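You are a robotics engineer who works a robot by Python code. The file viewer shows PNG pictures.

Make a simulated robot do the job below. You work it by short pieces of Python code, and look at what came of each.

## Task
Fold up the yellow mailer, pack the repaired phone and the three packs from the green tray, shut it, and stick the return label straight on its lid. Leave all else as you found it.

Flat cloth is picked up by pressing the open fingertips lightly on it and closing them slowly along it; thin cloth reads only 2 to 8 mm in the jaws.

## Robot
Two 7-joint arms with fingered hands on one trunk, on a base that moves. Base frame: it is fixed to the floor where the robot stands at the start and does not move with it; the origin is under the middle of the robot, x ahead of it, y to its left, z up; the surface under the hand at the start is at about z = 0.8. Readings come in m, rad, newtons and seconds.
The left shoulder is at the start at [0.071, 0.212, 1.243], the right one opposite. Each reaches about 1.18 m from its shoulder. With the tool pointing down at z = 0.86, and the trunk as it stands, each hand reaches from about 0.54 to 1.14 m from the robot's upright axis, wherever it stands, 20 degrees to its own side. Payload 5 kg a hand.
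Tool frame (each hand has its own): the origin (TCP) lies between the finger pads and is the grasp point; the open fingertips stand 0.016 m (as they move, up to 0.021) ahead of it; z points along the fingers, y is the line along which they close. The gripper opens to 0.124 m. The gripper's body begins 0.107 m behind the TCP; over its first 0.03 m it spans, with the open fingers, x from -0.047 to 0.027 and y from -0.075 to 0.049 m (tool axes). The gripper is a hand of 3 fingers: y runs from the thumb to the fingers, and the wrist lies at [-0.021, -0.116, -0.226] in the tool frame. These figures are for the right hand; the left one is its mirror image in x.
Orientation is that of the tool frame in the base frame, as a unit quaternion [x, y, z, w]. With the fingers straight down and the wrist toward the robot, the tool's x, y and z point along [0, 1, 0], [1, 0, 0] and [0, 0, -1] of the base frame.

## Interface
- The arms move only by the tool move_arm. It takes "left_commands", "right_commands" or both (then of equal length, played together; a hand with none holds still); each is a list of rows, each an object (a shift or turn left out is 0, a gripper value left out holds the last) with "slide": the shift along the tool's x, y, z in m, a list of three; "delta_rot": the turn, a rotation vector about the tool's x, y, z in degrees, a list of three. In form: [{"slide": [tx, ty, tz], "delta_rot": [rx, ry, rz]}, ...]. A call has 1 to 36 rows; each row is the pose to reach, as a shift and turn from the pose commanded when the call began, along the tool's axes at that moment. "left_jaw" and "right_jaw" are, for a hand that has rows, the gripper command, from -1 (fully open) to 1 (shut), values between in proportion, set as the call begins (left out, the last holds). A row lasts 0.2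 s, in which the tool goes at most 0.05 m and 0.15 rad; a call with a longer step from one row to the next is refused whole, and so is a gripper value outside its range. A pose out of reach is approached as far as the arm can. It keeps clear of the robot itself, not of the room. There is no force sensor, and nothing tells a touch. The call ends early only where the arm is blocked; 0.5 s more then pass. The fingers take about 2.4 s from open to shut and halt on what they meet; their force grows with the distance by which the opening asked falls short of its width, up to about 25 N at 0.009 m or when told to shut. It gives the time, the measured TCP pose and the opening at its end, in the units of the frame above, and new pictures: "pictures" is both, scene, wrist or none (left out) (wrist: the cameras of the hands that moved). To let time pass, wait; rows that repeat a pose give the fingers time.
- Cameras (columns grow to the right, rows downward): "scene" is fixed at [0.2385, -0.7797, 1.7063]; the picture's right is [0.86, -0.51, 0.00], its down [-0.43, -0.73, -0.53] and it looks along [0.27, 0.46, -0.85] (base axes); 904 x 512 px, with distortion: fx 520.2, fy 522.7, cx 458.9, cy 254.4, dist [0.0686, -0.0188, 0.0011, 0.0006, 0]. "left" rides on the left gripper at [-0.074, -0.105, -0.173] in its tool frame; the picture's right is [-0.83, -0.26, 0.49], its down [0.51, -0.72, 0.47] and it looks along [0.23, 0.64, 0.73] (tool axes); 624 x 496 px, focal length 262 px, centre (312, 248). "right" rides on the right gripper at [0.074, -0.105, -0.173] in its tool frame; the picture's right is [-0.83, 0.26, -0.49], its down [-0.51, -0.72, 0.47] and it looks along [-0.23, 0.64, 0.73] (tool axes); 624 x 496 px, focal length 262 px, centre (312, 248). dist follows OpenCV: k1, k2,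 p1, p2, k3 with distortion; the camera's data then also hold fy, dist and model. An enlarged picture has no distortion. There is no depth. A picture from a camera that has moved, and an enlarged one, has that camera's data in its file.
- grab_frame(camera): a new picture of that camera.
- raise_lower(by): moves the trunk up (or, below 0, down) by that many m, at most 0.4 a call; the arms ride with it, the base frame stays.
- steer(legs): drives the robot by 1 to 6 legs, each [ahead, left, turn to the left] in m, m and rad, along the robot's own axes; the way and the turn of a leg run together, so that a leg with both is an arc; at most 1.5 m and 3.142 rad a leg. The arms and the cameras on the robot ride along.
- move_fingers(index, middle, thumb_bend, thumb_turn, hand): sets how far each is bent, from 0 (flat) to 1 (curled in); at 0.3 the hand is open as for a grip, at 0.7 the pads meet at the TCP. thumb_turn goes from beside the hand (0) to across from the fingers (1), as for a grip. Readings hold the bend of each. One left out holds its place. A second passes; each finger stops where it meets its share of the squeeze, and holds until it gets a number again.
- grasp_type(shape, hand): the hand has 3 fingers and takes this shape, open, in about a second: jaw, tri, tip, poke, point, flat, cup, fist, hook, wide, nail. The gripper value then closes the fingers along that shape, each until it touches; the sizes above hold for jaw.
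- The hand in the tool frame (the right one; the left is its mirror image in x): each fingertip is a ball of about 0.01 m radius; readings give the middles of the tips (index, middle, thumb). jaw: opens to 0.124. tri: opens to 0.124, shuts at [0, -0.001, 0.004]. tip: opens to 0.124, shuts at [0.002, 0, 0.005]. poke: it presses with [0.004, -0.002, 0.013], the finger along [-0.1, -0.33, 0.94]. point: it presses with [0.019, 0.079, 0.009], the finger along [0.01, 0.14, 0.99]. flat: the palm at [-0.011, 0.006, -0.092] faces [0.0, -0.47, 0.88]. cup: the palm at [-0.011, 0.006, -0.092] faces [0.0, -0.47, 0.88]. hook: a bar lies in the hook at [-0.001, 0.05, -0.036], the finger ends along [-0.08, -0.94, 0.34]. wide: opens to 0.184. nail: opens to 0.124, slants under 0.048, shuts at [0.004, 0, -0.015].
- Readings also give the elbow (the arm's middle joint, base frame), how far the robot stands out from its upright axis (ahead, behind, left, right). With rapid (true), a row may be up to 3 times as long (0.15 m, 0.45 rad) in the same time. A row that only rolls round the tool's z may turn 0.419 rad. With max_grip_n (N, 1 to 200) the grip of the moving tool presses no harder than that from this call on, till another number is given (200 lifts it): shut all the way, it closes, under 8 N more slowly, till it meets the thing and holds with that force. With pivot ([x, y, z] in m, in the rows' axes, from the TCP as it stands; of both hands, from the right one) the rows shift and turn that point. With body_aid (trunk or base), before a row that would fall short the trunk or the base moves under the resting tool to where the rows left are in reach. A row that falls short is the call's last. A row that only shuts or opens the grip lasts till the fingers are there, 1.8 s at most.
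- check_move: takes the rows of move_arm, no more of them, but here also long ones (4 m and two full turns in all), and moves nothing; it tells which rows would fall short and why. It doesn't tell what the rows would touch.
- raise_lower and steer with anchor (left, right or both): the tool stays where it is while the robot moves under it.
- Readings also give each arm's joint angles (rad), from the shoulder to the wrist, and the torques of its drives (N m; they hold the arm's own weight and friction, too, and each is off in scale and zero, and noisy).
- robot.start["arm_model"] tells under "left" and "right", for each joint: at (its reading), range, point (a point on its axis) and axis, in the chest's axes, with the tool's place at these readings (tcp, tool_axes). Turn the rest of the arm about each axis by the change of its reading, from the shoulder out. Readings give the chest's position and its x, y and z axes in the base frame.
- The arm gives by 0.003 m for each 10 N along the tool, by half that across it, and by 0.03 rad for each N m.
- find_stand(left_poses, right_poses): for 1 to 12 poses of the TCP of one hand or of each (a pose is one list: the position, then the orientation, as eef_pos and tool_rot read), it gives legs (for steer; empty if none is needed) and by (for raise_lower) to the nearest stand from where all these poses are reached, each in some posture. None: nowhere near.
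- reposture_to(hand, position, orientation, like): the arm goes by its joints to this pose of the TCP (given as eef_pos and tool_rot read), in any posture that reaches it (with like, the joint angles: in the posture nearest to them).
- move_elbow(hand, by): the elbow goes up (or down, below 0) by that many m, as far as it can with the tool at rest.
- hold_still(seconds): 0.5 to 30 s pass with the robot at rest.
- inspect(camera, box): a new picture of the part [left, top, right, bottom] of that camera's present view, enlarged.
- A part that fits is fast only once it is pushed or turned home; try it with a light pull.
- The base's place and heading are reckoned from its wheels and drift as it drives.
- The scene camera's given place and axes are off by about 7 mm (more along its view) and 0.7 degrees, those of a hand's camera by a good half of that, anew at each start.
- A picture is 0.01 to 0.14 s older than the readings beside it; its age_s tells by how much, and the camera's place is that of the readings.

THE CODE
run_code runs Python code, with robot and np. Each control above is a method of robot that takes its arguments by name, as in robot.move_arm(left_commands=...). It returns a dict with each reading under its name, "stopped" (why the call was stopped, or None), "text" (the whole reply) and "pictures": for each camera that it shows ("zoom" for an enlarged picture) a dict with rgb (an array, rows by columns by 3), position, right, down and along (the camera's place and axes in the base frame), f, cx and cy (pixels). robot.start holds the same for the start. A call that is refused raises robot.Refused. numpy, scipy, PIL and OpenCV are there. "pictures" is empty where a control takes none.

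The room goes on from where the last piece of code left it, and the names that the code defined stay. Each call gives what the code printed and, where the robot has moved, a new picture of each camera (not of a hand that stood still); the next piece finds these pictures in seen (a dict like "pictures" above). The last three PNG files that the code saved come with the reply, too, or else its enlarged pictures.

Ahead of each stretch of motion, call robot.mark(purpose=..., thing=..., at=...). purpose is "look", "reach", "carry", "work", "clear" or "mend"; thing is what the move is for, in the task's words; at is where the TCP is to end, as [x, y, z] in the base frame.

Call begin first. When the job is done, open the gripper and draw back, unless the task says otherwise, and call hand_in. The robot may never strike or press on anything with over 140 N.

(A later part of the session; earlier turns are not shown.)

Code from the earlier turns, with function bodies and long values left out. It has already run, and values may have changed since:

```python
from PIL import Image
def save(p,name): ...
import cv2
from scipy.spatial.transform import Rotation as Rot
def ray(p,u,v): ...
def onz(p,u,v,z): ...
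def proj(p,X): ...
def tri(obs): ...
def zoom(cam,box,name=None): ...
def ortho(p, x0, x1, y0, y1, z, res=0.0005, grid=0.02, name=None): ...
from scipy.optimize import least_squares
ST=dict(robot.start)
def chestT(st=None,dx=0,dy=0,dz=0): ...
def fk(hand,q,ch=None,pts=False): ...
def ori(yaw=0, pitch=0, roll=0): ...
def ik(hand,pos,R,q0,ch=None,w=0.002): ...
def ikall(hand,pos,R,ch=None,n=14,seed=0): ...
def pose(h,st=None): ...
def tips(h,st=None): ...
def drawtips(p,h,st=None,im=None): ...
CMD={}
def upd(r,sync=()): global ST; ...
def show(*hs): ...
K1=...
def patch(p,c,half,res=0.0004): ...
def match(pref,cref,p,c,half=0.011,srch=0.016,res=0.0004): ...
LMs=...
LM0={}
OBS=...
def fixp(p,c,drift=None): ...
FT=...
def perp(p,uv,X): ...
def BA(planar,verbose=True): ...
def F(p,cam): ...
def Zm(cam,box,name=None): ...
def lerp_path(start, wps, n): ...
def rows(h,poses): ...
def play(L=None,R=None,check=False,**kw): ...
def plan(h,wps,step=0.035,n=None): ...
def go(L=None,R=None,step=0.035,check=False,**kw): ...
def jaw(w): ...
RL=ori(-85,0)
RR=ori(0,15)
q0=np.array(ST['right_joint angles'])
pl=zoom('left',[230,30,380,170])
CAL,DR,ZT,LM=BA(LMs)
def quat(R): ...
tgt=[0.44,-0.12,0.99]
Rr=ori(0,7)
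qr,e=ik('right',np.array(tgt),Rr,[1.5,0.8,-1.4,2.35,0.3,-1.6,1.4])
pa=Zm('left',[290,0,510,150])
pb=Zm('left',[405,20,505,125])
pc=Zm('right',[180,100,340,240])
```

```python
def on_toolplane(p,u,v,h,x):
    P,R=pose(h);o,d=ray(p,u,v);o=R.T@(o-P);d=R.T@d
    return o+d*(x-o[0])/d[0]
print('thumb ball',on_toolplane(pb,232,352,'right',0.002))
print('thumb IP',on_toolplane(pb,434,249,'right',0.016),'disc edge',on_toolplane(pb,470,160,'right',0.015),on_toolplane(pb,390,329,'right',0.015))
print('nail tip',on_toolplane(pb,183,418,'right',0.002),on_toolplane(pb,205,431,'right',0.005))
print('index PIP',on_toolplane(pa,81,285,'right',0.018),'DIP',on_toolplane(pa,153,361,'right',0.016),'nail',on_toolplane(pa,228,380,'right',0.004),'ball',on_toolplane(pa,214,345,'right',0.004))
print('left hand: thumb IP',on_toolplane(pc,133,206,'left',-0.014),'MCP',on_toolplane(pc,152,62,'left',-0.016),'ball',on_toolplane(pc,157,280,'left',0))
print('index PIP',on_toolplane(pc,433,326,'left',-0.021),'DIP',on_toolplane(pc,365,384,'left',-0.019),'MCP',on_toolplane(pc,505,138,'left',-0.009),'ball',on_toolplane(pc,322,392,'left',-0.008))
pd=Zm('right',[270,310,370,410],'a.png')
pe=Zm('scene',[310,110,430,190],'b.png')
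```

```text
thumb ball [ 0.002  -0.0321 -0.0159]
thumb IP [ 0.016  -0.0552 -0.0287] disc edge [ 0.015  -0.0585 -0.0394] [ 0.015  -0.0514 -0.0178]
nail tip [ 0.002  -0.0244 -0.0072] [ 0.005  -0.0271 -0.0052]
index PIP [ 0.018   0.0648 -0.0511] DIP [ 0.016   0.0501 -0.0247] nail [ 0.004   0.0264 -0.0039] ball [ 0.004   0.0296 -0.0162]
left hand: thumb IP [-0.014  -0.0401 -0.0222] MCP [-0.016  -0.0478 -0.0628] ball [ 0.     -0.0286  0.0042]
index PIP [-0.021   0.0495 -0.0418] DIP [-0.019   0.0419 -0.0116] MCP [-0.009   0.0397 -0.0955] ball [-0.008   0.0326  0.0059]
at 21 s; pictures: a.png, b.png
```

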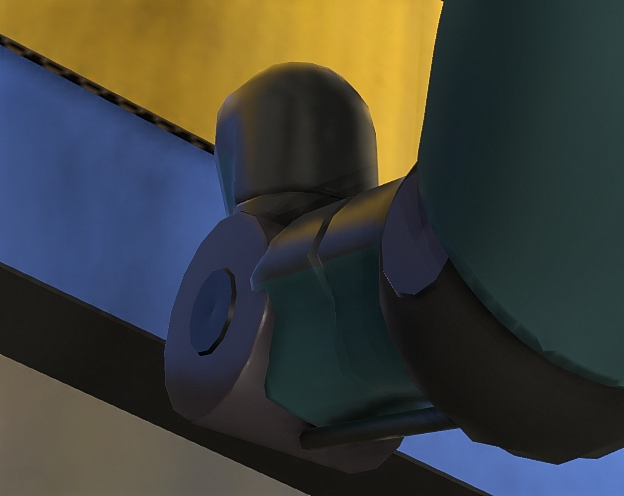

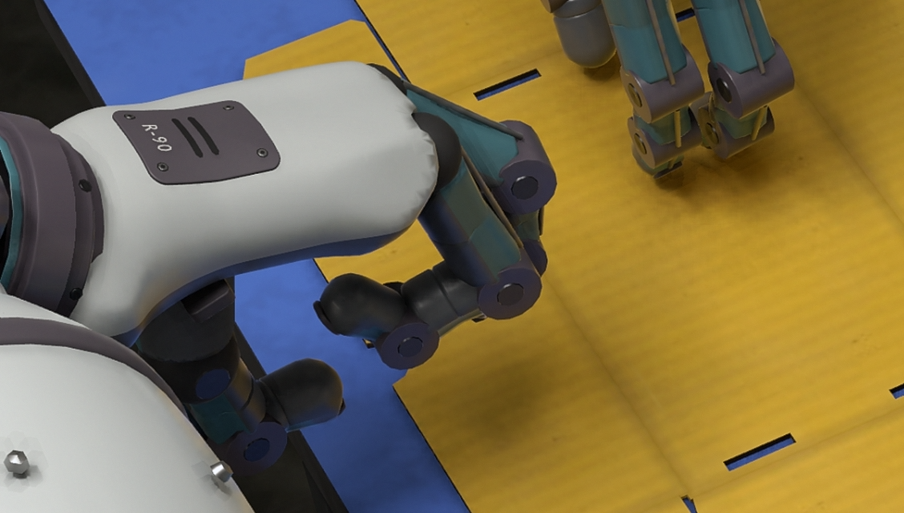

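```python
def brief(h):
    p,R=pose(h);c=CMD[h]
    print(h[0],'pos',p,'err',((p-c[0])*1000).round(1),'rerr',np.degrees(Rot.from_matrix(R@c[1].T).as_rotvec()).round(1),'tips',(np.array(ST[h+'_fingertips'])*1000).round(1).tolist(),'tq',ST[h+'_joint torques'],'chest z',ST['chest position'][2])
robot.mark(purpose='work',thing='yellow mailer',at=[0.572,0.085,0.815])
RR=ori(0,5)
r=go(L=[([0.572,0.085,0.819],RL)],R=[([0.453,-0.025,0.825],RR)],step=0.012);brief('left');brief('right')
r=go(L=[([0.572,0.085,0.816],RL)]);brief('left')
r=go(L=[([0.572,0.085,0.813],RL)]);brief('left')
```

```text
l pos [0.5717 0.0848 0.8193] err [-0.3 -0.2  0.3] rerr [-0.1  0.1 -0.1] tips [[-7.8, 30.0, 5.6], [14.9, 29.3, 4.1], [-0.2, -31.1, 4.1]] tq [42.83, -0.81, 17.39, 4.27, 1.23, 1.15, -0.17] chest z 1.2532
r pos [ 0.4532 -0.0252  0.8247] err [ 0.2 -0.2 -0.3] rerr [-0.1 -0.3 -0.2] tips [[4.2, 30.7, -13.7], [-12.7, -5.0, -57.5], [3.0, -31.3, -16.2]] tq [32.55, 4.34, 15.72, 9.5, -1.39, 0.18, 0.3] chest z 1.2532
l pos [0.5724 0.0854 0.8188] err [0.4 0.4 2.8] rerr [-0.1  0.1 -0.1] tips [[-7.9, 28.5, 5.0], [14.9, 29.3, 4.1], [-0.2, -31.1, 4.1]] tq [39.11, -2.36, 15.88, 4.95, 1.27, 0.69, -0.29] chest z 1.2516
l pos [0.5725 0.0851 0.8187] err [0.5 0.1 5.7] rerr [-0.   0.1 -0.1] tips [[-7.9, 28.5, 5.0], [14.9, 29.3, 4.1], [-0.2, -31.1, 4.1]] tq [36.11, -1.15, 12.77, 4.37, 0.71, 0.67, -0.44] chest z 1.2514
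at 24 s; pictures: scene, right, left
```

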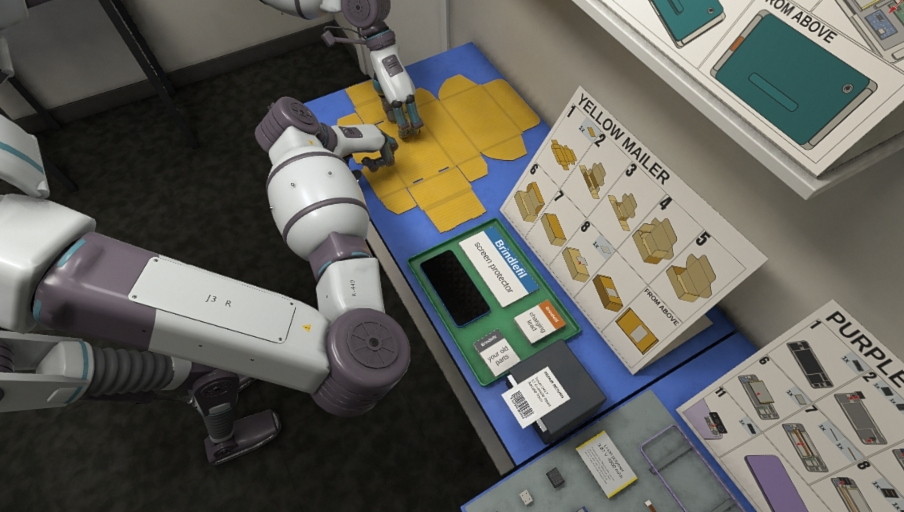

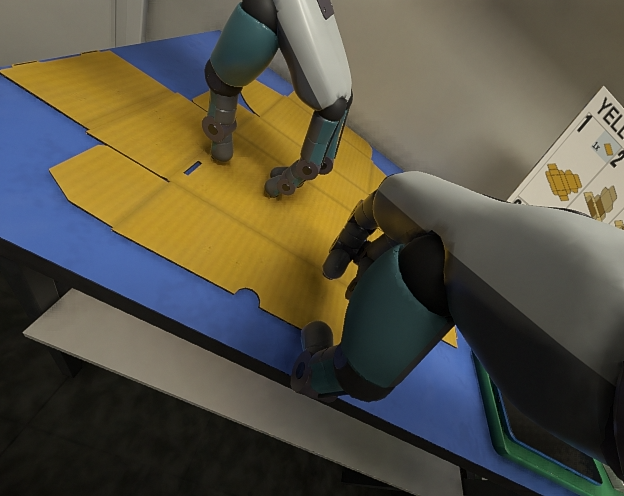

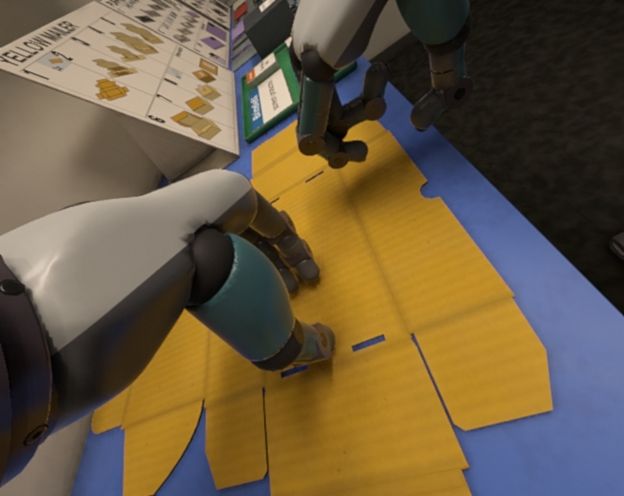

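```python
def addobs(cam,box,keys,thr=0.95):
    pl=zoom(cam,box)
    for k in keys:
        if k in LM0:
            m=match(K1['s_blank'] if k in LMs else K1['s_tray'],LM0[k],pl,LM[k]-[0,0,0.002],srch=0.01)
            if m and m[1]>thr: OBS.append((k,cam,1,pl,m[0]));print(k,round(m[1],2),end=' ')
    return pl
PL2=addobs('left',[230,110,560,496],LMs);PR2=addobs('right',[0,40,300,330],LMs)
def BA(planar,zt0=0.8035):
    names=list(LM0)
    def un(x): return {'scene':x[:6],'left':x[6:12],'right':x[12:18]},x[18:21],x[21],dict(zip(names,x[22:].reshape(-1,3)))
    def f(x):
        C,dr,zt,L=un(x);r=[];cache={}
        for k,cam,ep,p,uv in OBS:
            if id(p) not in cache: cache[id(p)]=fixp(p,C[cam],dr if(ep==0 and cam!='scene')else None)
            r+=list(perp(cache[id(p)],uv,L[k])/0.0007)
        for cam,ep,p,uv,X in FT:
            if cam=='scene' and ep==0: X=Rot.from_euler('z',dr[2]).apply(X)+[dr[0],dr[1],0]
            r+=list(perp(fixp(p,C[cam]),uv,X)/0.001)
        r+=list(C['scene']/([0.01]*3+[0.006]*3))+list(C['left']/([0.005]*3+[0.003]*3))+list(C['right']/([0.005]*3+[0.003]*3))+list(dr/[0.003,0.003,0.005])
        r+=[(L[k][2]-zt)/0.0004 for k in names if k in planar]+[(zt-zt0)/0.0003]*4
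        return np.array(r)
    x0=np.r_[CAL['scene'],CAL['left'],CAL['right'],DR,zt0,np.concatenate([LM[k] for k in names])]
    s=least_squares(f,x0,loss='soft_l1',x_scale=0.002,max_nfev=30)
    C,dr,zt,L=un(s.x);print('\nrms',np.sqrt(np.mean(s.fun**2)),C,dr,'z',zt)
    return C,dr,zt,L
CAL,DR,ZT,LM=BA(LMs)
for k in LM: print(k,LM[k],end=';')
ortho(F(K1['s_blank'],'scene'),0.42,0.89,-0.24,0.30,0.8035,0.0005,name='a.png')
ortho(F(PL2,'left'),0.42,0.72,-0.24,0.24,0.8035,0.0004,name='b.png');
```

```text
slotR2 0.97 cornRf 0.96 notch 0.97 earFL 0.99 earBL 0.99 stepLn 0.99 notch 0.98 earFL 0.99 stepLn 0.98 
rms 0.7145088274069369 {'scene': array([-0.0057, -0.0018, -0.0011, -0.005 , -0.0035,  0.0111]), 'left': array([ 0.0099,  0.008 ,  0.    , -0.001 ,  0.0015, -0.0037]), 'right': array([ 0.0014, -0.0086,  0.0006, -0.0007, -0.002 ,  0.0036])} [-0.0004 -0.0015  0.0018] z 0.8035432717827302
slotR1 [ 0.6013 -0.0782  0.8036];slotR2 [ 0.5366 -0.0778  0.8035];slotL1 [0.6033 0.1242 0.8035];cornRf [ 0.6212 -0.2244  0.8036];cornRn [ 0.5129 -0.2246  0.8038];stepRf [ 0.6288 -0.1535  0.8035];stepRn [ 0.5071 -0.1536  0.8035];notch [0.4467 0.0237 0.8037];earFR [ 0.4519 -0.1322  0.8037];earFL [0.4536 0.1796 0.8036];earBR [ 0.6846 -0.1321  0.8036];earBL [0.6864 0.1756 0.8035];dustR [ 0.7883 -0.1332  0.8035];tuckR [ 0.8146 -0.0743  0.8035];stepLn [0.5103 0.1994 0.8034];cornLn [0.5165 0.27   0.8035];B [ 0.6016 -0.3085  0.8105];fil [ 0.6019 -0.3906  0.8106];scr [ 0.5614 -0.289   0.8104];tor [ 0.5618 -0.4083  0.8108];spc [ 0.5325 -0.4318  0.8107];spc2 [ 0.5321 -0.2674  0.8103];chB [ 0.5994 -0.4781  0.819 ];lead [ 0.5549 -0.4901  0.8194];old [ 0.4814 -0.5105  0.8181];oldB [ 0.4623 -0.4791  0.8185];ph [ 0.5075 -0.2714  0.8086];lab [ 0.5036 -0.5915  0.8774];bar [ 0.4381 -0.5917  0.8768];
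at 24 s; pictures: a.png, b.png
```

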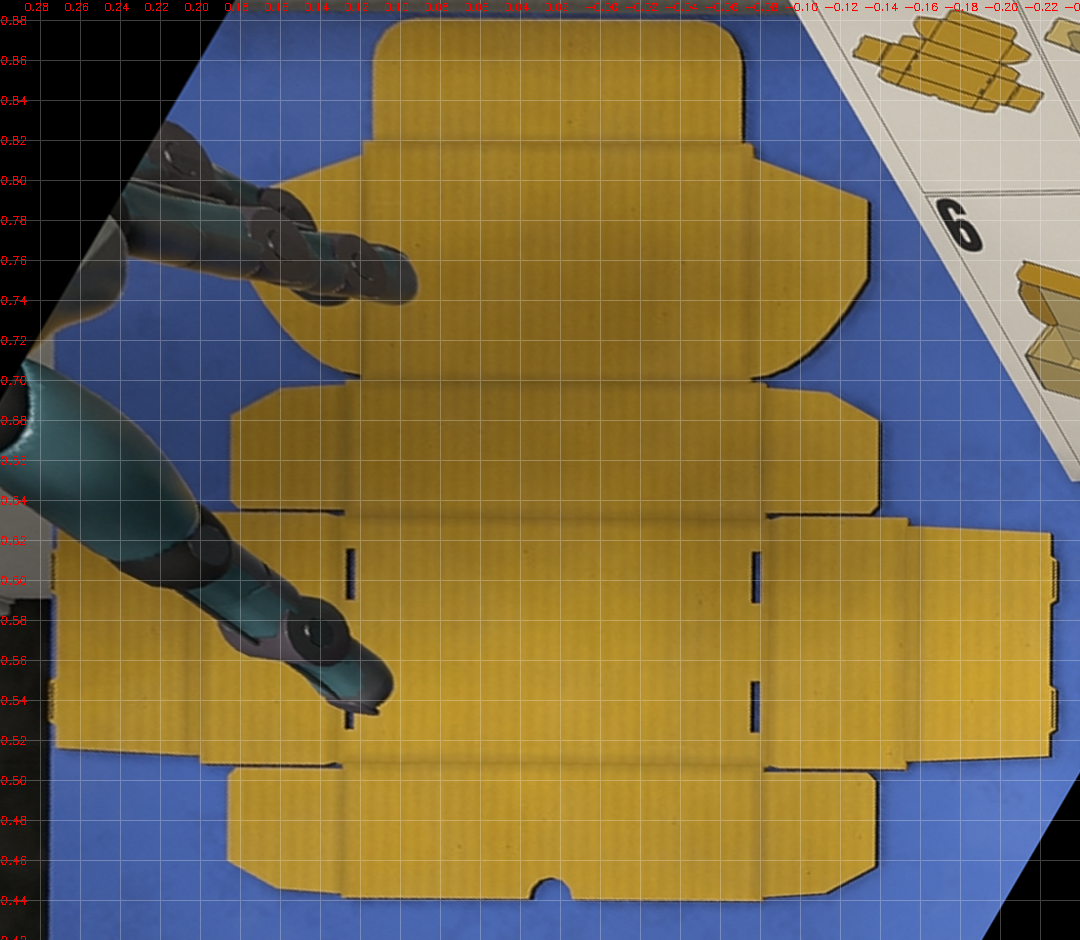

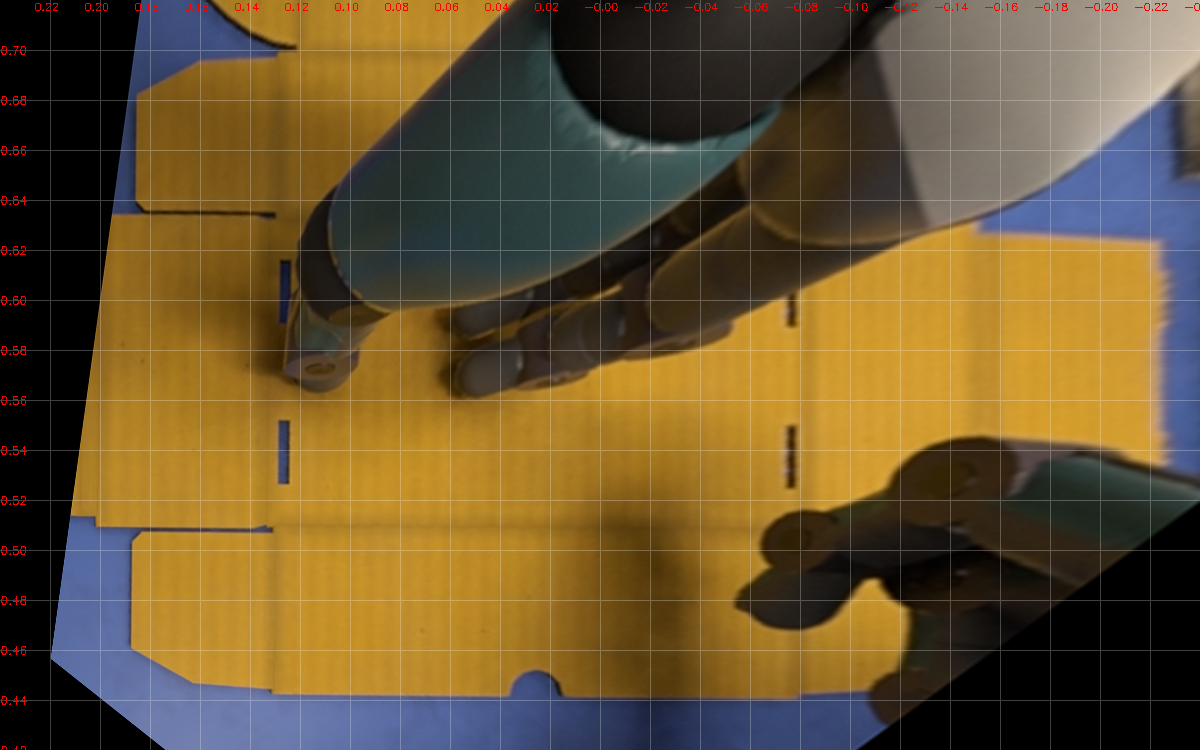

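```python
robot.mark(purpose='reach',thing='yellow mailer front wall',at=[0.452,-0.025,0.797])
r=upd(robot.move_fingers(index=0.9,hand='right'));brief('right')
RR=ori(0,0)
r=go(R=[([0.454,-0.025,0.802],RR)],step=0.008);brief('right')
r=go(R=[([0.454,-0.025,0.798],RR)]);brief('right')
r=go(R=[([0.454,-0.025,0.795],RR)]);brief('right')
pb=Zm('left',[370,80,490,200]);Image.fromarray(drawtips(pb,'right')).save('b.png')
```

```text
r pos [ 0.4528 -0.0241  0.8237] err [-0.2  0.9 -1.3] rerr [-0.1 -0.3 -0.2] tips [[7.5, -18.0, -46.1], [-12.7, -5.0, -57.5], [3.0, -31.3, -16.2]] tq [32.52, 5.13, 15.43, 8.36, -1.4, 0.26, 0.17] chest z 1.2513
r pos [ 0.4549 -0.0243  0.8025] err [0.9 0.7 0.5] rerr [ 0.1 -0.2 -0.2] tips [[7.7, -18.8, -45.5], [-12.7, -5.0, -57.5], [3.0, -31.3, -16.2]] tq [33.17, 3.91, 16.98, 8.93, -1.38, 0.29, 0.35] chest z 1.2513
r pos [ 0.4556 -0.0252  0.7973] err [ 1.6 -0.2 -0.7] rerr [ 0.2 -0.3 -0.2] tips [[7.7, -18.8, -45.5], [-12.7, -5.0, -57.5], [3.0, -31.3, -16.2]] tq [33.1, 4.35, 16.14, 9.07, -1.29, 0.26, 0.32] chest z 1.2513
r pos [ 0.4546 -0.0259  0.7952] err [ 0.6 -0.9  0.2] rerr [ 0.2 -0.3 -0.2] tips [[7.7, -18.8, -45.5], [-12.7, -5.0, -57.5], [3.0, -31.3, -16.2]] tq [34.74, 4.53, 16.28, 9.5, -1.25, 0.12, 0.08] chest z 1.2513
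at 28 s; pictures: scene, right, b.png
```

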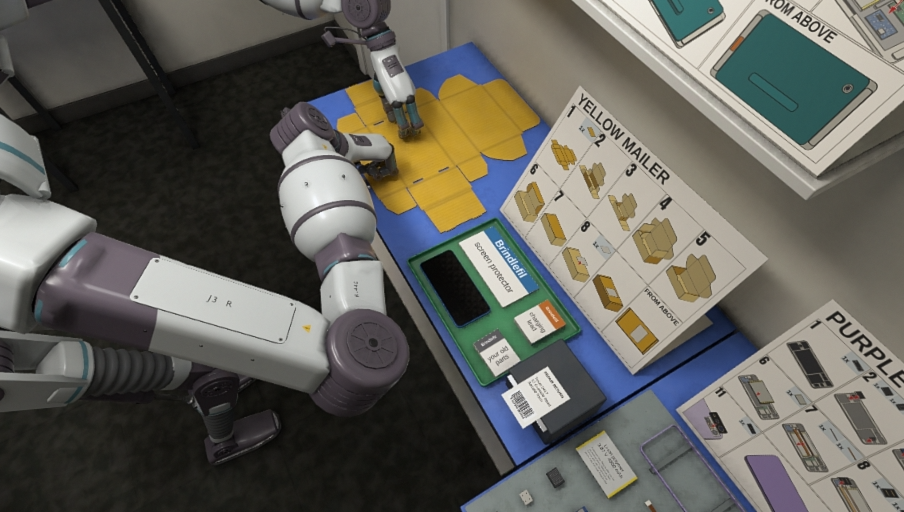

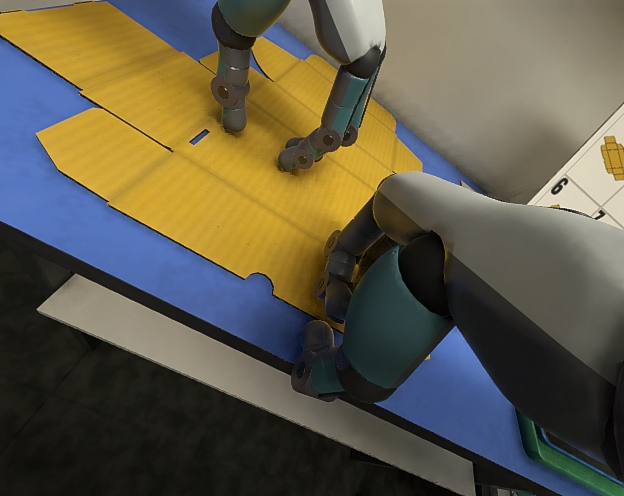

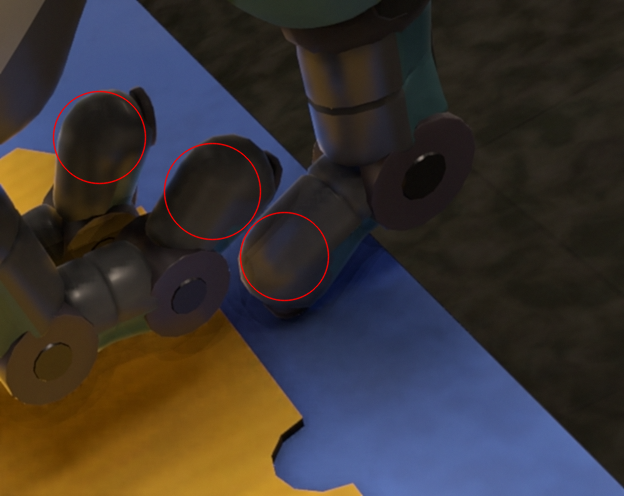

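```python
robot.mark(purpose='work',thing='yellow mailer front wall',at=[0.468,-0.025,0.793])
r=go(R=[([0.456,-0.025,0.7925],RR)]);brief('right')
r=go(R=[([0.468,-0.025,0.7925],RR)],step=0.004);brief('right');brief('left')
pb=Zm('left',[370,80,490,200]);Image.fromarray(drawtips(pb,'right')).save('b.png')
pd=Zm('right',[260,270,380,400],'a.png')
```

```text
r pos [ 0.4567 -0.0251  0.7934] err [ 0.7 -0.1  0.9] rerr [ 0.1 -0.2 -0.2] tips [[7.7, -18.8, -45.5], [-12.7, -5.0, -57.5], [1.7, -30.9, -17.1]] tq [32.08, 5.82, 14.03, 6.9, -1.15, 0.14, 0.18] chest z 1.2514
r pos [ 0.4678 -0.0254  0.7951] err [-0.2 -0.4  2.6] rerr [ 0.1 -0.1  0. ] tips [[7.7, -18.8, -45.5], [-12.7, -5.0, -57.5], [2.6, -31.8, -16.2]] tq [33.27, 5.91, 17.0, 6.09, -2.16, 0.5, 0.42] chest z 1.2514
l pos [0.5719 0.0841 0.8186] err [-0.1 -0.9  5.6] rerr [ 0.2 -0.1 -0.2] tips [[-7.3, 27.5, 3.4], [14.9, 29.3, 4.1], [-0.6, -30.2, 3.0]] tq [38.36, -1.15, 13.86, 4.2, 0.99, 0.66, -0.09] chest z 1.2514
at 30 s; pictures: scene, right, b.png, a.png
```

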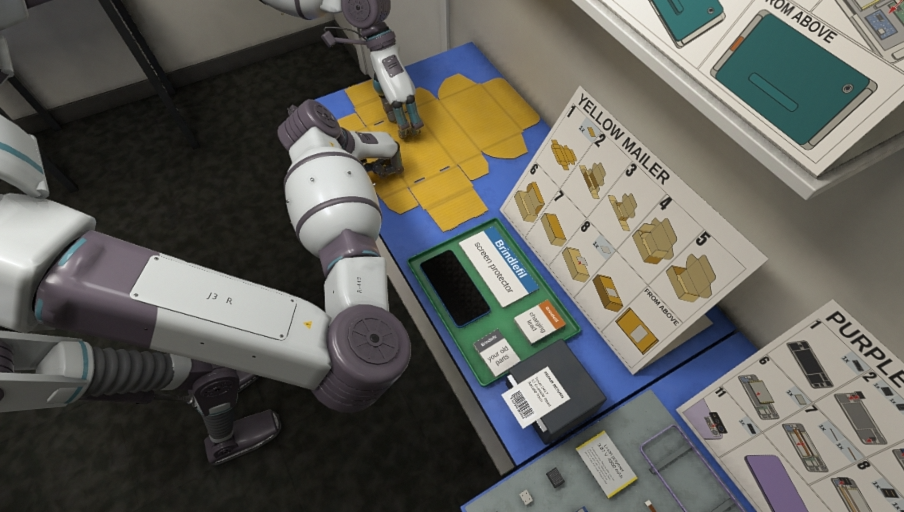

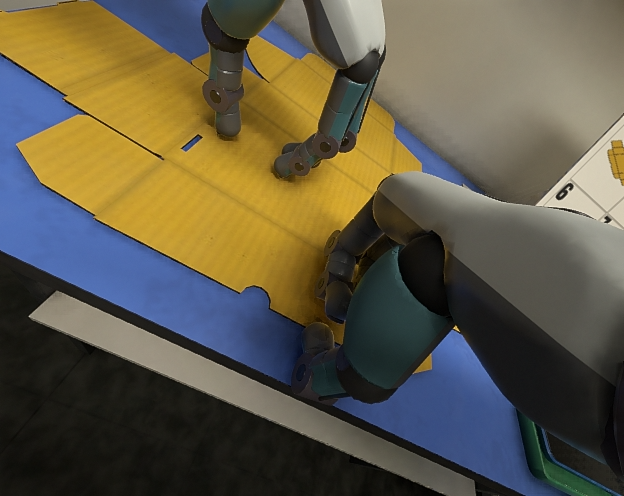

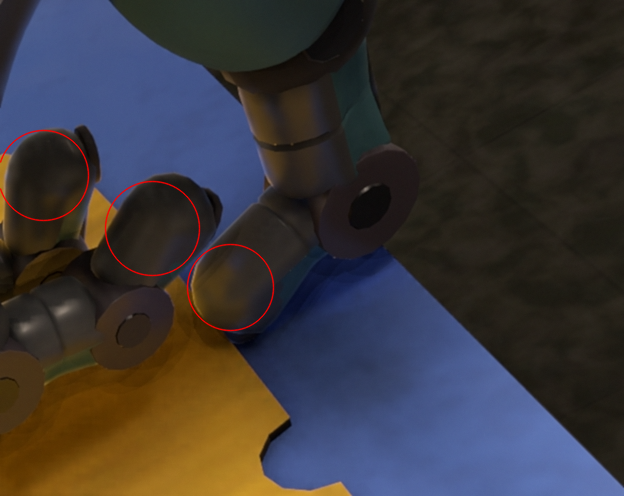

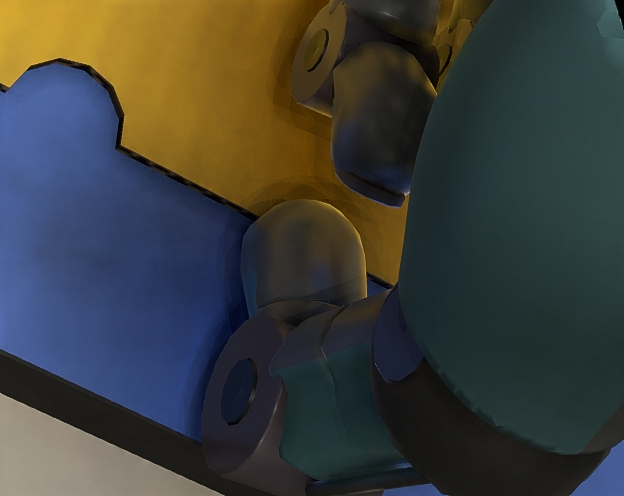

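```python
def arc(th,r=0.068): return np.array([r*(1-np.cos(np.radians(th))),0,r*np.sin(np.radians(th))])
P0=np.array([0.469,-0.025,0.7945])
robot.mark(purpose='work',thing='yellow mailer front wall',at=(P0+arc(20)).tolist())
r=play(R=[(P0+arc(t),RR) for t in(2,5,9,14,20)]);brief('right');brief('left')
pb=Zm('left',[330,40,530,240]);Image.fromarray(drawtips(pb,'right')).save('b.png')
```

```text
r pos [ 0.4742 -0.0253  0.8168] err [ 1.1 -0.3 -1. ] rerr [ 0.2 -0.3 -0.2] tips [[7.7, -18.8, -45.5], [-12.7, -5.0, -57.5], [3.1, -30.9, -16.2]] tq [33.93, 3.94, 17.38, 8.34, -1.39, 0.23, 0.32] chest z 1.2513
l pos [0.5724 0.084  0.8186] err [ 0.4 -1.   5.6] rerr [ 0.2  0.  -0.1] tips [[-7.3, 27.5, 3.4], [14.9, 29.3, 4.1], [-0.6, -30.2, 3.0]] tq [36.93, 0.37, 12.67, 5.46, 1.16, 0.39, -0.32] chest z 1.2513
at 31 s; pictures: scene, right, b.png
```

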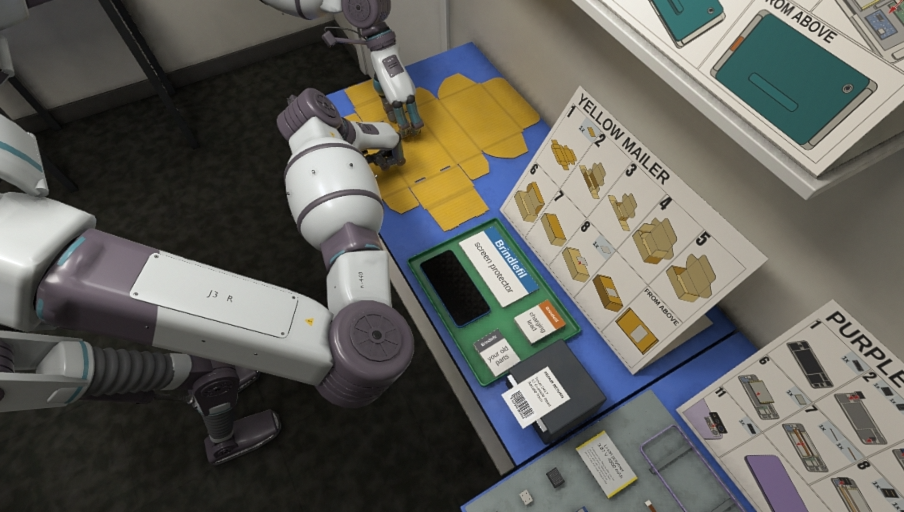

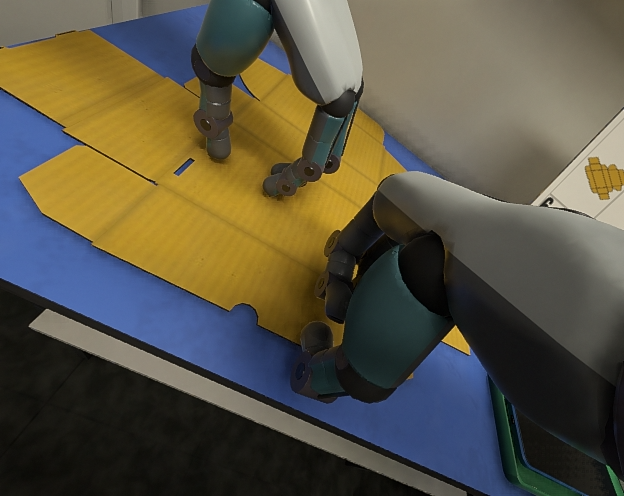

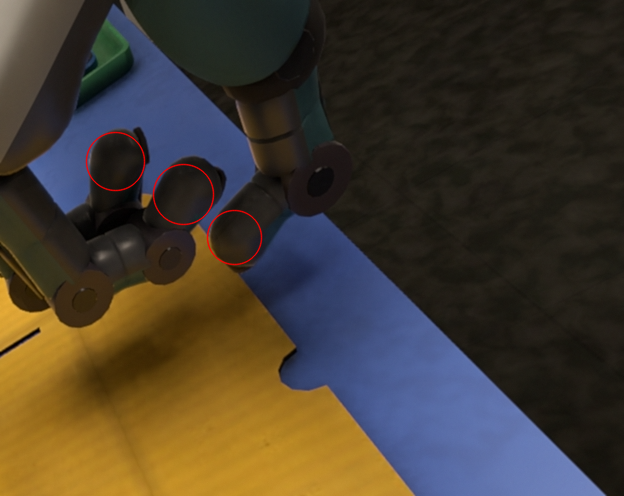

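```python
HU,HV=0.0615,0.1075
def Tm(R=np.eye(3),t=(0,0,0)):
    T=np.eye(4);T[:3,:3]=R;T[:3,3]=t;return T
def hinge(pt,ax,deg):
    R=Rot.from_rotvec(np.array(ax,float)*np.radians(deg)).as_matrix();pt=np.array(pt,float);return Tm(R,pt-R@pt)
# flat outlines (u ahead, v left), mid-plane of the board
def mir(P,su=1,sv=1): return [(su*u,sv*v) for u,v in P]
EAR=[(0.0645,0.105),(0.0645,0.158),(0.068,0.162),(0.112,0.162),(0.1255,0.137),(0.1275,0.105)]
PAN={'base':(None,None,None,[(-HU,-HV),(HU,-HV),(HU,HV),(-HU,HV)]),
'F':('base',(-HU,0,0),(0,1,0),[(-HU,-0.105),(-0.1295,-0.105),(-0.1295,-0.01),(-0.1195,-0.005),(-0.1195,0.005),(-0.1295,0.01),(-0.1295,0.105),(-HU,0.105)]),
'B':('base',(HU,0,0),(0,-1,0),[(HU,-0.105),(0.1295,-0.105),(0.1295,0.105),(HU,0.105)]),
'lid':('B',(0.1295,0,0),(0,-1,0),[(0.1295,-0.0975),(0.2485,-0.0975),(0.2485,0.0975),(0.1295,0.0975)]),
'tuck':('lid',(0.2485,0,0),(0,-1,0),[(0.2485,-0.0925),(0.295,-0.0925),(0.305,-0.088),(0.3105,-0.076),(0.3105,0.076),(0.305,0.088),(0.295,0.0925),(0.2485,0.0925)])}
for s,n in((1,'L'),(-1,'R')):
    ax=(s,0,0)
    PAN['eF'+n]=('F',(0,s*0.105,0),ax,mir(EAR,-1,s));PAN['eB'+n]=('B',(0,s*0.105,0),ax,mir(EAR,1,s))
    PAN['o'+n]=('base',(0,s*HV,0),ax,mir([(-0.063,HV),(-0.063,0.1765),(0.063,0.1765),(0.063,HV)],1,s))
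    PAN['r'+n]=('o'+n,(0,s*0.1765,0),ax,mir([(-0.0585,0.1765),(-0.0585,0.183),(0.0585,0.183),(0.0585,0.1765)],1,s))
    PAN['i'+n]=('r'+n,(0,s*0.183,0),ax,mir([(-0.0585,0.183),(-0.0555,0.2485),(-0.044,0.2485),(-0.042,0.2515),(-0.022,0.2515),(-0.02,0.2485),(0.02,0.2485),(0.022,0.2515),(0.042,0.2515),(0.044,0.2485),(0.0555,0.2485),(0.0585,0.183)],1,s))
    PAN['d'+n]=('lid',(0,s*0.0975,0),ax,mir([(0.132,0.0975),(0.136,0.113),(0.15,0.131),(0.166,0.146),(0.181,0.156),(0.2215,0.156),(0.2425,0.0975)],1,s))
BOX={'x':0.570,'y':0.0235,'z':0.802,'yaw':-0.48,'rx':0,'ry':0,**{k:0. for k in PAN if k!='base'}}
def frames(B):
    T={'base':Tm(Rot.from_euler('xyz',[B['rx'],B['ry'],B['yaw']],degrees=True).as_matrix(),(B['x'],B['y'],B['z']))}
    for k,(par,pt,ax,_) in PAN.items():
        if par: T[k]=T[par]@hinge(pt,ax,B[k])
    return T
def bp(k,u,v,w=0,B=None): return (frames(B or BOX)[k]@[u,v,w,1])[:3]
def overlay(p,B=None,name=None,w=0.0015,only=None,hands=()):
    B=B or BOX;T=frames(B);im=np.ascontiguousarray(p['rgb']).copy()
    def poly(k,P,col):
        X=np.array([(T[k]@[u,v,w,1])[:3] for u,v in P])
        if np.min((X-p['position'])@p['along'])<0.02: return
        cv2.polylines(im,[np.round(proj(p,X)*16).astype(np.int32)],True,col,1,cv2.LINE_AA,4)
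    for k in only or PAN: poly(k,PAN[k][3],(255,0,60) if k in('base','F','B','lid','tuck') else (0,255,120))
    for su in(1,-1):
        for sv in(1,-1): poly('base',mir([(0.02,0.099),(0.045,0.099),(0.045,0.1035),(0.02,0.1035)],su,sv),(255,255,255))
    for h in hands: drawtips(p,h,im=im)
    if name: Image.fromarray(im).save(name)
    return im
overlay(Zm('left',[230,110,560,496]),name='a.png');overlay(Zm('scene',[320,60,560,240]),name='b.png');overlay(Zm('right',[0,40,450,390]),name='c.png');
```

```text
at 31 s; pictures: a.png, b.png, c.png
```

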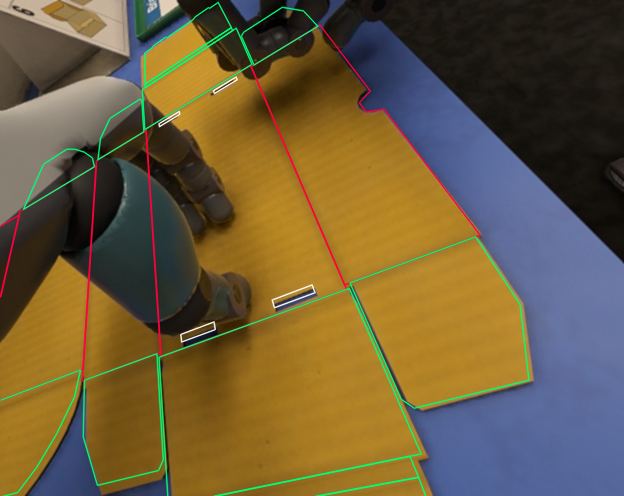

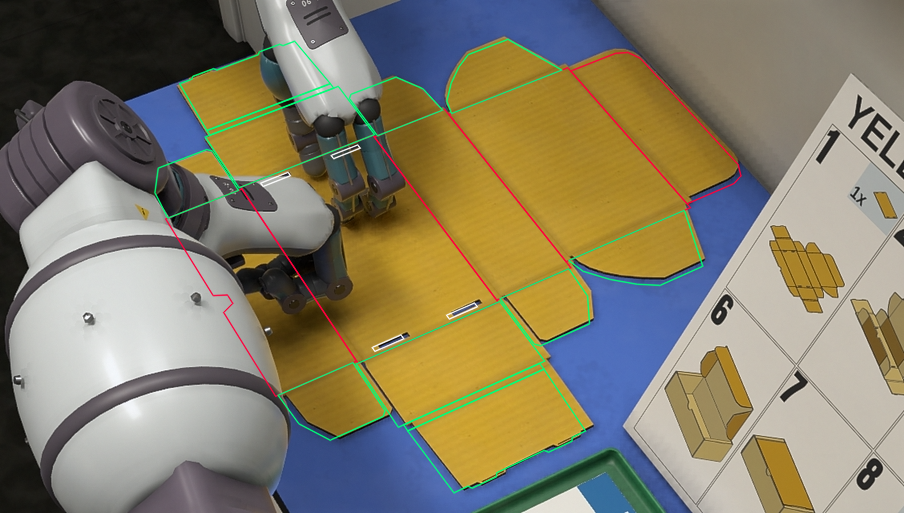

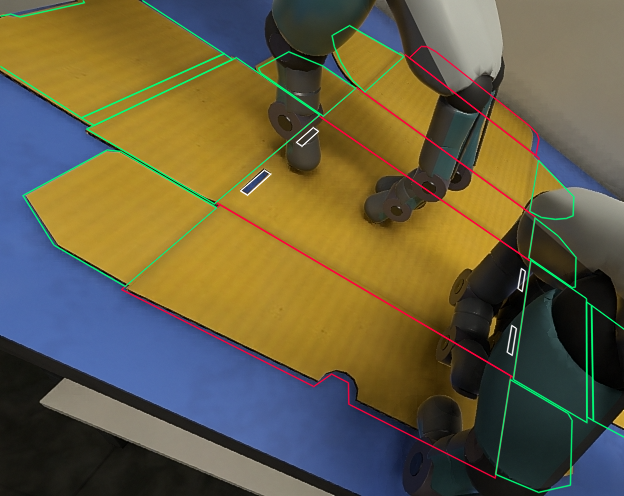

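```python
def tcp_for(tip_world,R,tip_tool): return np.array(tip_world,float)-R@np.array(tip_tool,float)
TH_NAIL=np.array([0.003,-0.0313,-0.0162])
RF=ori(15,30)
Lw=[([0.502,0.260,0.8135],RL)]
Rw=[(tcp_for([0.40,0.05,0.85],ori(8,15),TH_NAIL),ori(8,15)),(tcp_for([0.35,0.15,0.83],RF,TH_NAIL),RF)]
go(L=Lw,R=Rw,step=0.015,check=True)
go(R=Rw+[(tcp_for([0.35,0.15,0.788],RF,TH_NAIL),RF),(tcp_for([0.38,0.15,0.788],RF,TH_NAIL),RF)],step=0.015,check=True);
```

```text
every row is in reach
left fingertips at the last pose, as now bent (base frame): [[0.497, 0.231, 0.81], [0.52, 0.232, 0.809], [0.5, 0.289, 0.811]]
right fingertips at the last pose, as now bent (base frame): [[0.345, 0.153, 0.862], [0.357, 0.135, 0.879], [0.351, 0.15, 0.83]]
every row is in reach
right fingertips at the last pose, as now bent (base frame): [[0.375, 0.154, 0.82], [0.388, 0.135, 0.837], [0.381, 0.15, 0.788]]
at 31 s; pictures: scene
```

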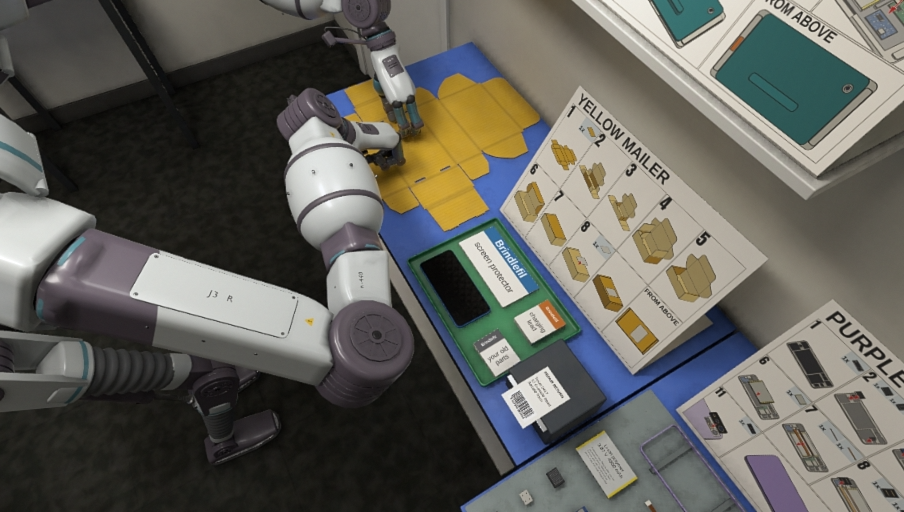

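```python
robot.mark(purpose='carry',thing='yellow mailer',at=[0.502,0.260,0.814])
r=go(L=[([0.502,0.260,0.8142],RL)],R=Rw,step=0.016,right_jaw=jaw(0.044));brief('left');brief('right')
BOX.update(x=0.501,y=0.1985,yaw=0.5)
overlay(Zm('left',[230,110,560,496]),name='a.png');overlay(Zm('scene',[240,20,500,220]),name='b.png');overlay(Zm('right',[100,40,450,390]),name='c.png');
```

```text
l pos [0.5035 0.2578 0.8178] err [ 1.5 -2.2  3.6] rerr [ 0.3 -0.1 -0.2] tips [[-9.6, 31.2, 5.2], [15.1, 30.0, 5.4], [-0.1, -32.8, 2.6]] tq [31.77, 5.86, 14.19, 2.98, 0.46, 0.1, -0.46] chest z 1.2541
r pos [0.3857 0.1558 0.8313] err [ 0.9 -0.4 -0.3] rerr [ 0.3 -0.1 -0.1] tips [[3.6, 31.6, -15.0], [-12.7, -5.0, -57.5], [3.0, -33.6, -16.7]] tq [29.63, -2.33, 14.01, 11.84, -2.04, 0.21, 0.38] chest z 1.2541
at 35 s; pictures: scene, right, left, a.png, b.png, c.png
```

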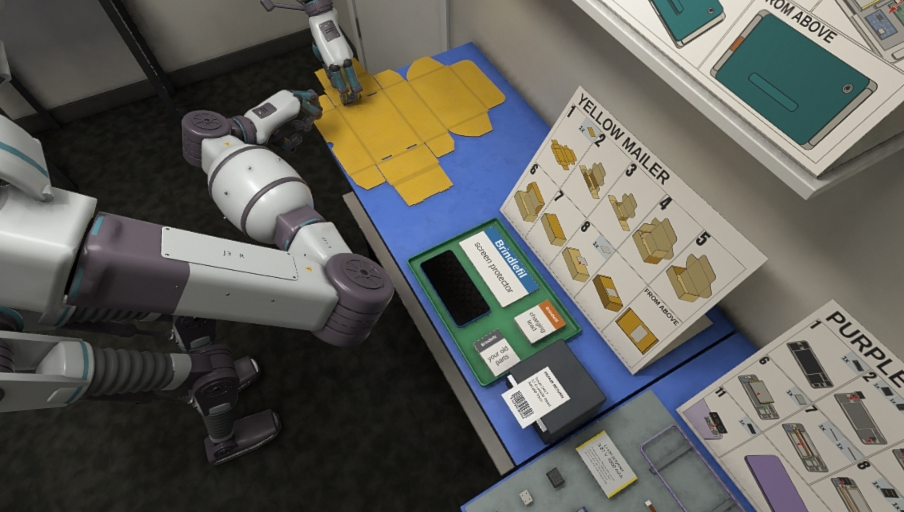

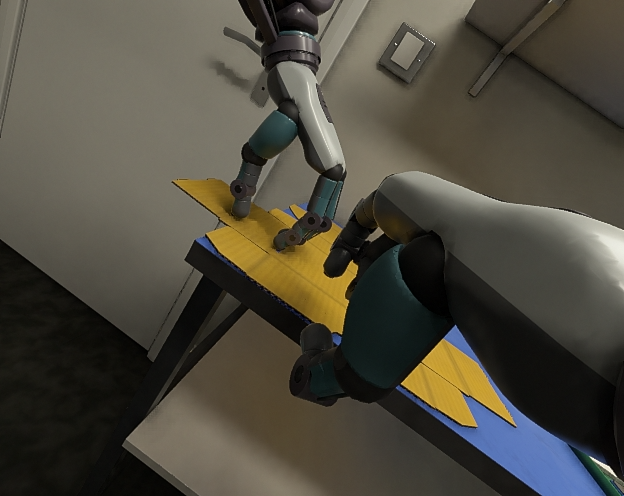

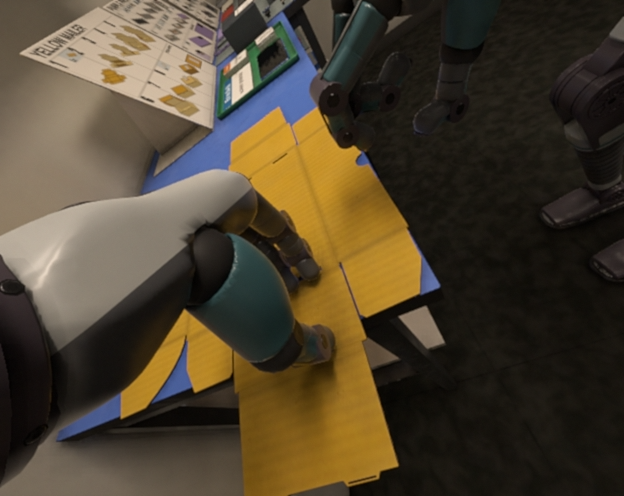

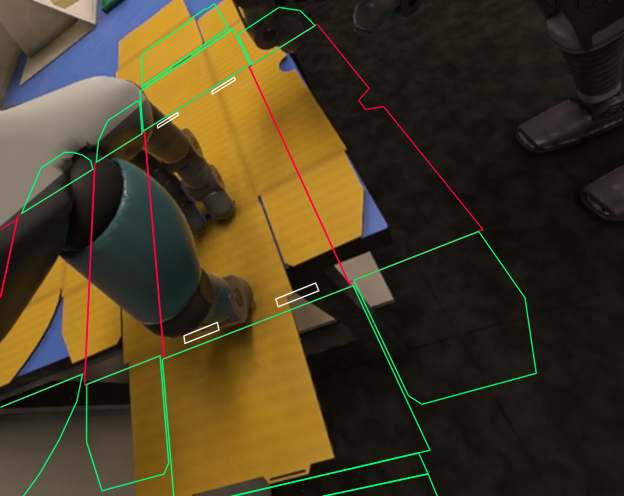

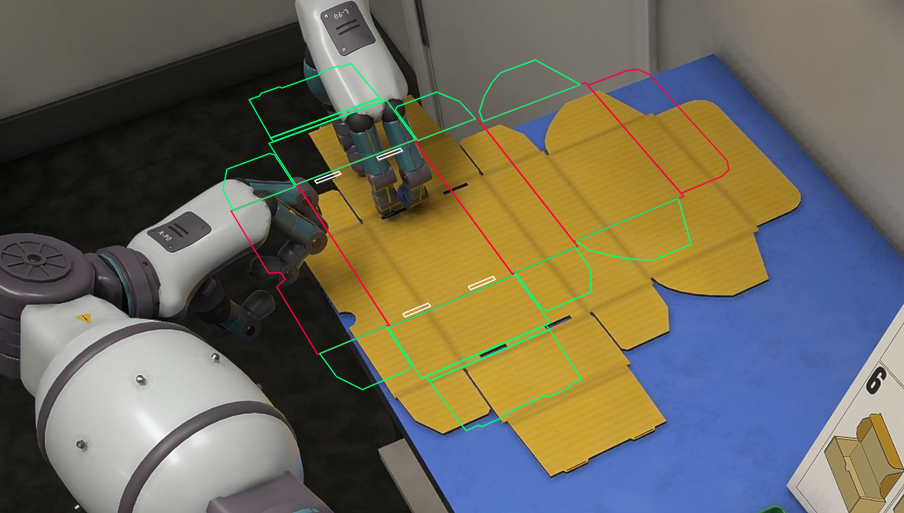

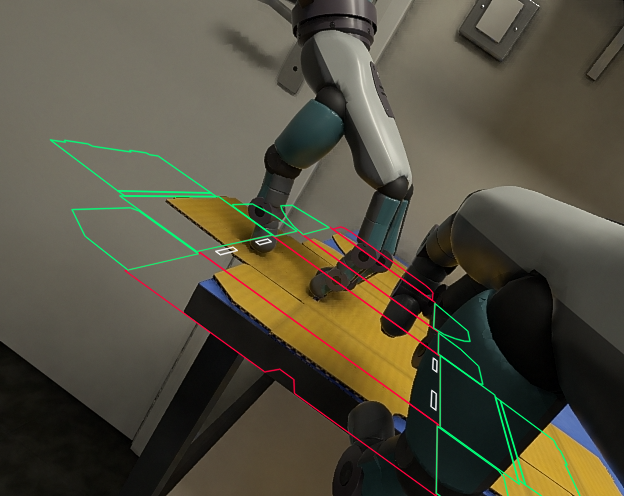

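```python
def fit(obs,free,B=None,prior=None,w=0.0015):
    # obs: (pic,panel,u,v,px,py[,w])
    B=dict(B or BOX);sc=np.array([0.001 if k in'xyz' else 1. for k in free]);x0=np.array([B[k] for k in free],float)
    def f(x):
        b={**B,**dict(zip(free,x0+x*sc))};T=frames(b);r=[]
        for o in obs:
            p,k,u,v,a,c=o[:6];r+=list(perp(p,(a,c),(T[k]@[u,v,o[6] if len(o)>6 else w,1])[:3])*1000)
        return np.r_[r,0.005*x]
    s=least_squares(f,np.zeros(len(free)),loss='soft_l1',f_scale=2)
    B.update(dict(zip(free,(x0+s.x*sc).tolist())));print({k:round(B[k],4) for k in free},'res mm',np.linalg.norm(s.fun[:2*len(obs)].reshape(-1,2),axis=1).round(1))
    return B
ps=Zm('scene',[240,20,500,220])
BOX=fit([(ps,'iR',-0.0555,-0.2485,551,475),(ps,'iR',0.0555,-0.2485,666,420),(ps,'dR',0.2215,-0.156,768,277),(ps,'eBR',0.112,-0.162,669,329),(ps,'base',0.0325,0.1012,455,188),(ps,'base',-0.0325,-0.1012,493,350),(ps,'iL',-0.0555,0.2485,309,133)],['x','y','yaw'])
overlay(ps,name='a.png')
ortho(ps,0.36,0.90,-0.2,0.36,0.8005,0.0006,name='b.png');show()
```

```text
{'x': 0.5375, 'y': 0.1211, 'yaw': 1.4238} res mm [0.1 0.3 0.8 0.4 0.3 0.3 0.7]
left pos [0.5035 0.2578 0.8178] err mm [ 1.5 -2.2  3.6] rot err [ 0.3 -0.1 -0.2] gap 0.0417 bend [0.56, 0.57, 0.56, 1.0]
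   tips [[0.4966, 0.2259, 0.8124], [0.5211, 0.2292, 0.8123], [0.5007, 0.2905, 0.8154]] 
   tool tips [[-0.0096, 0.0312, 0.0052], [0.0151, 0.03, 0.0054], [-0.0001, -0.0328, 0.0026]] 
   q [1.606, 1.089, -1.433, 1.756, 1.88, -0.965, -1.031] tq [31.77, 5.86, 14.19, 2.98, 0.46, 0.1, -0.46] elbow [0.1568, 0.619, 1.1445]
right pos [0.3857 0.1558 0.8313] err mm [ 0.9 -0.4 -0.3] rot err [ 0.3 -0.1 -0.1] gap 0.0442 bend [0.66, 0.93, 0.47, 1.0]
   tips [[0.4039, 0.1642, 0.8602], [0.3569, 0.1348, 0.8784], [0.3487, 0.1491, 0.8288]] 
   tool tips [[0.0036, 0.0316, -0.015], [-0.0127, -0.005, -0.0575], [0.003, -0.0336, -0.0167]] 
   q [1.361, 0.37, -1.695, 2.208, -0.328, -1.616, 1.497] tq [29.63, -2.33, 14.01, 11.84, -2.04, 0.21, 0.38] elbow [0.2793, -0.3495, 0.9495]
at 35 s; pictures: a.png, b.png
```

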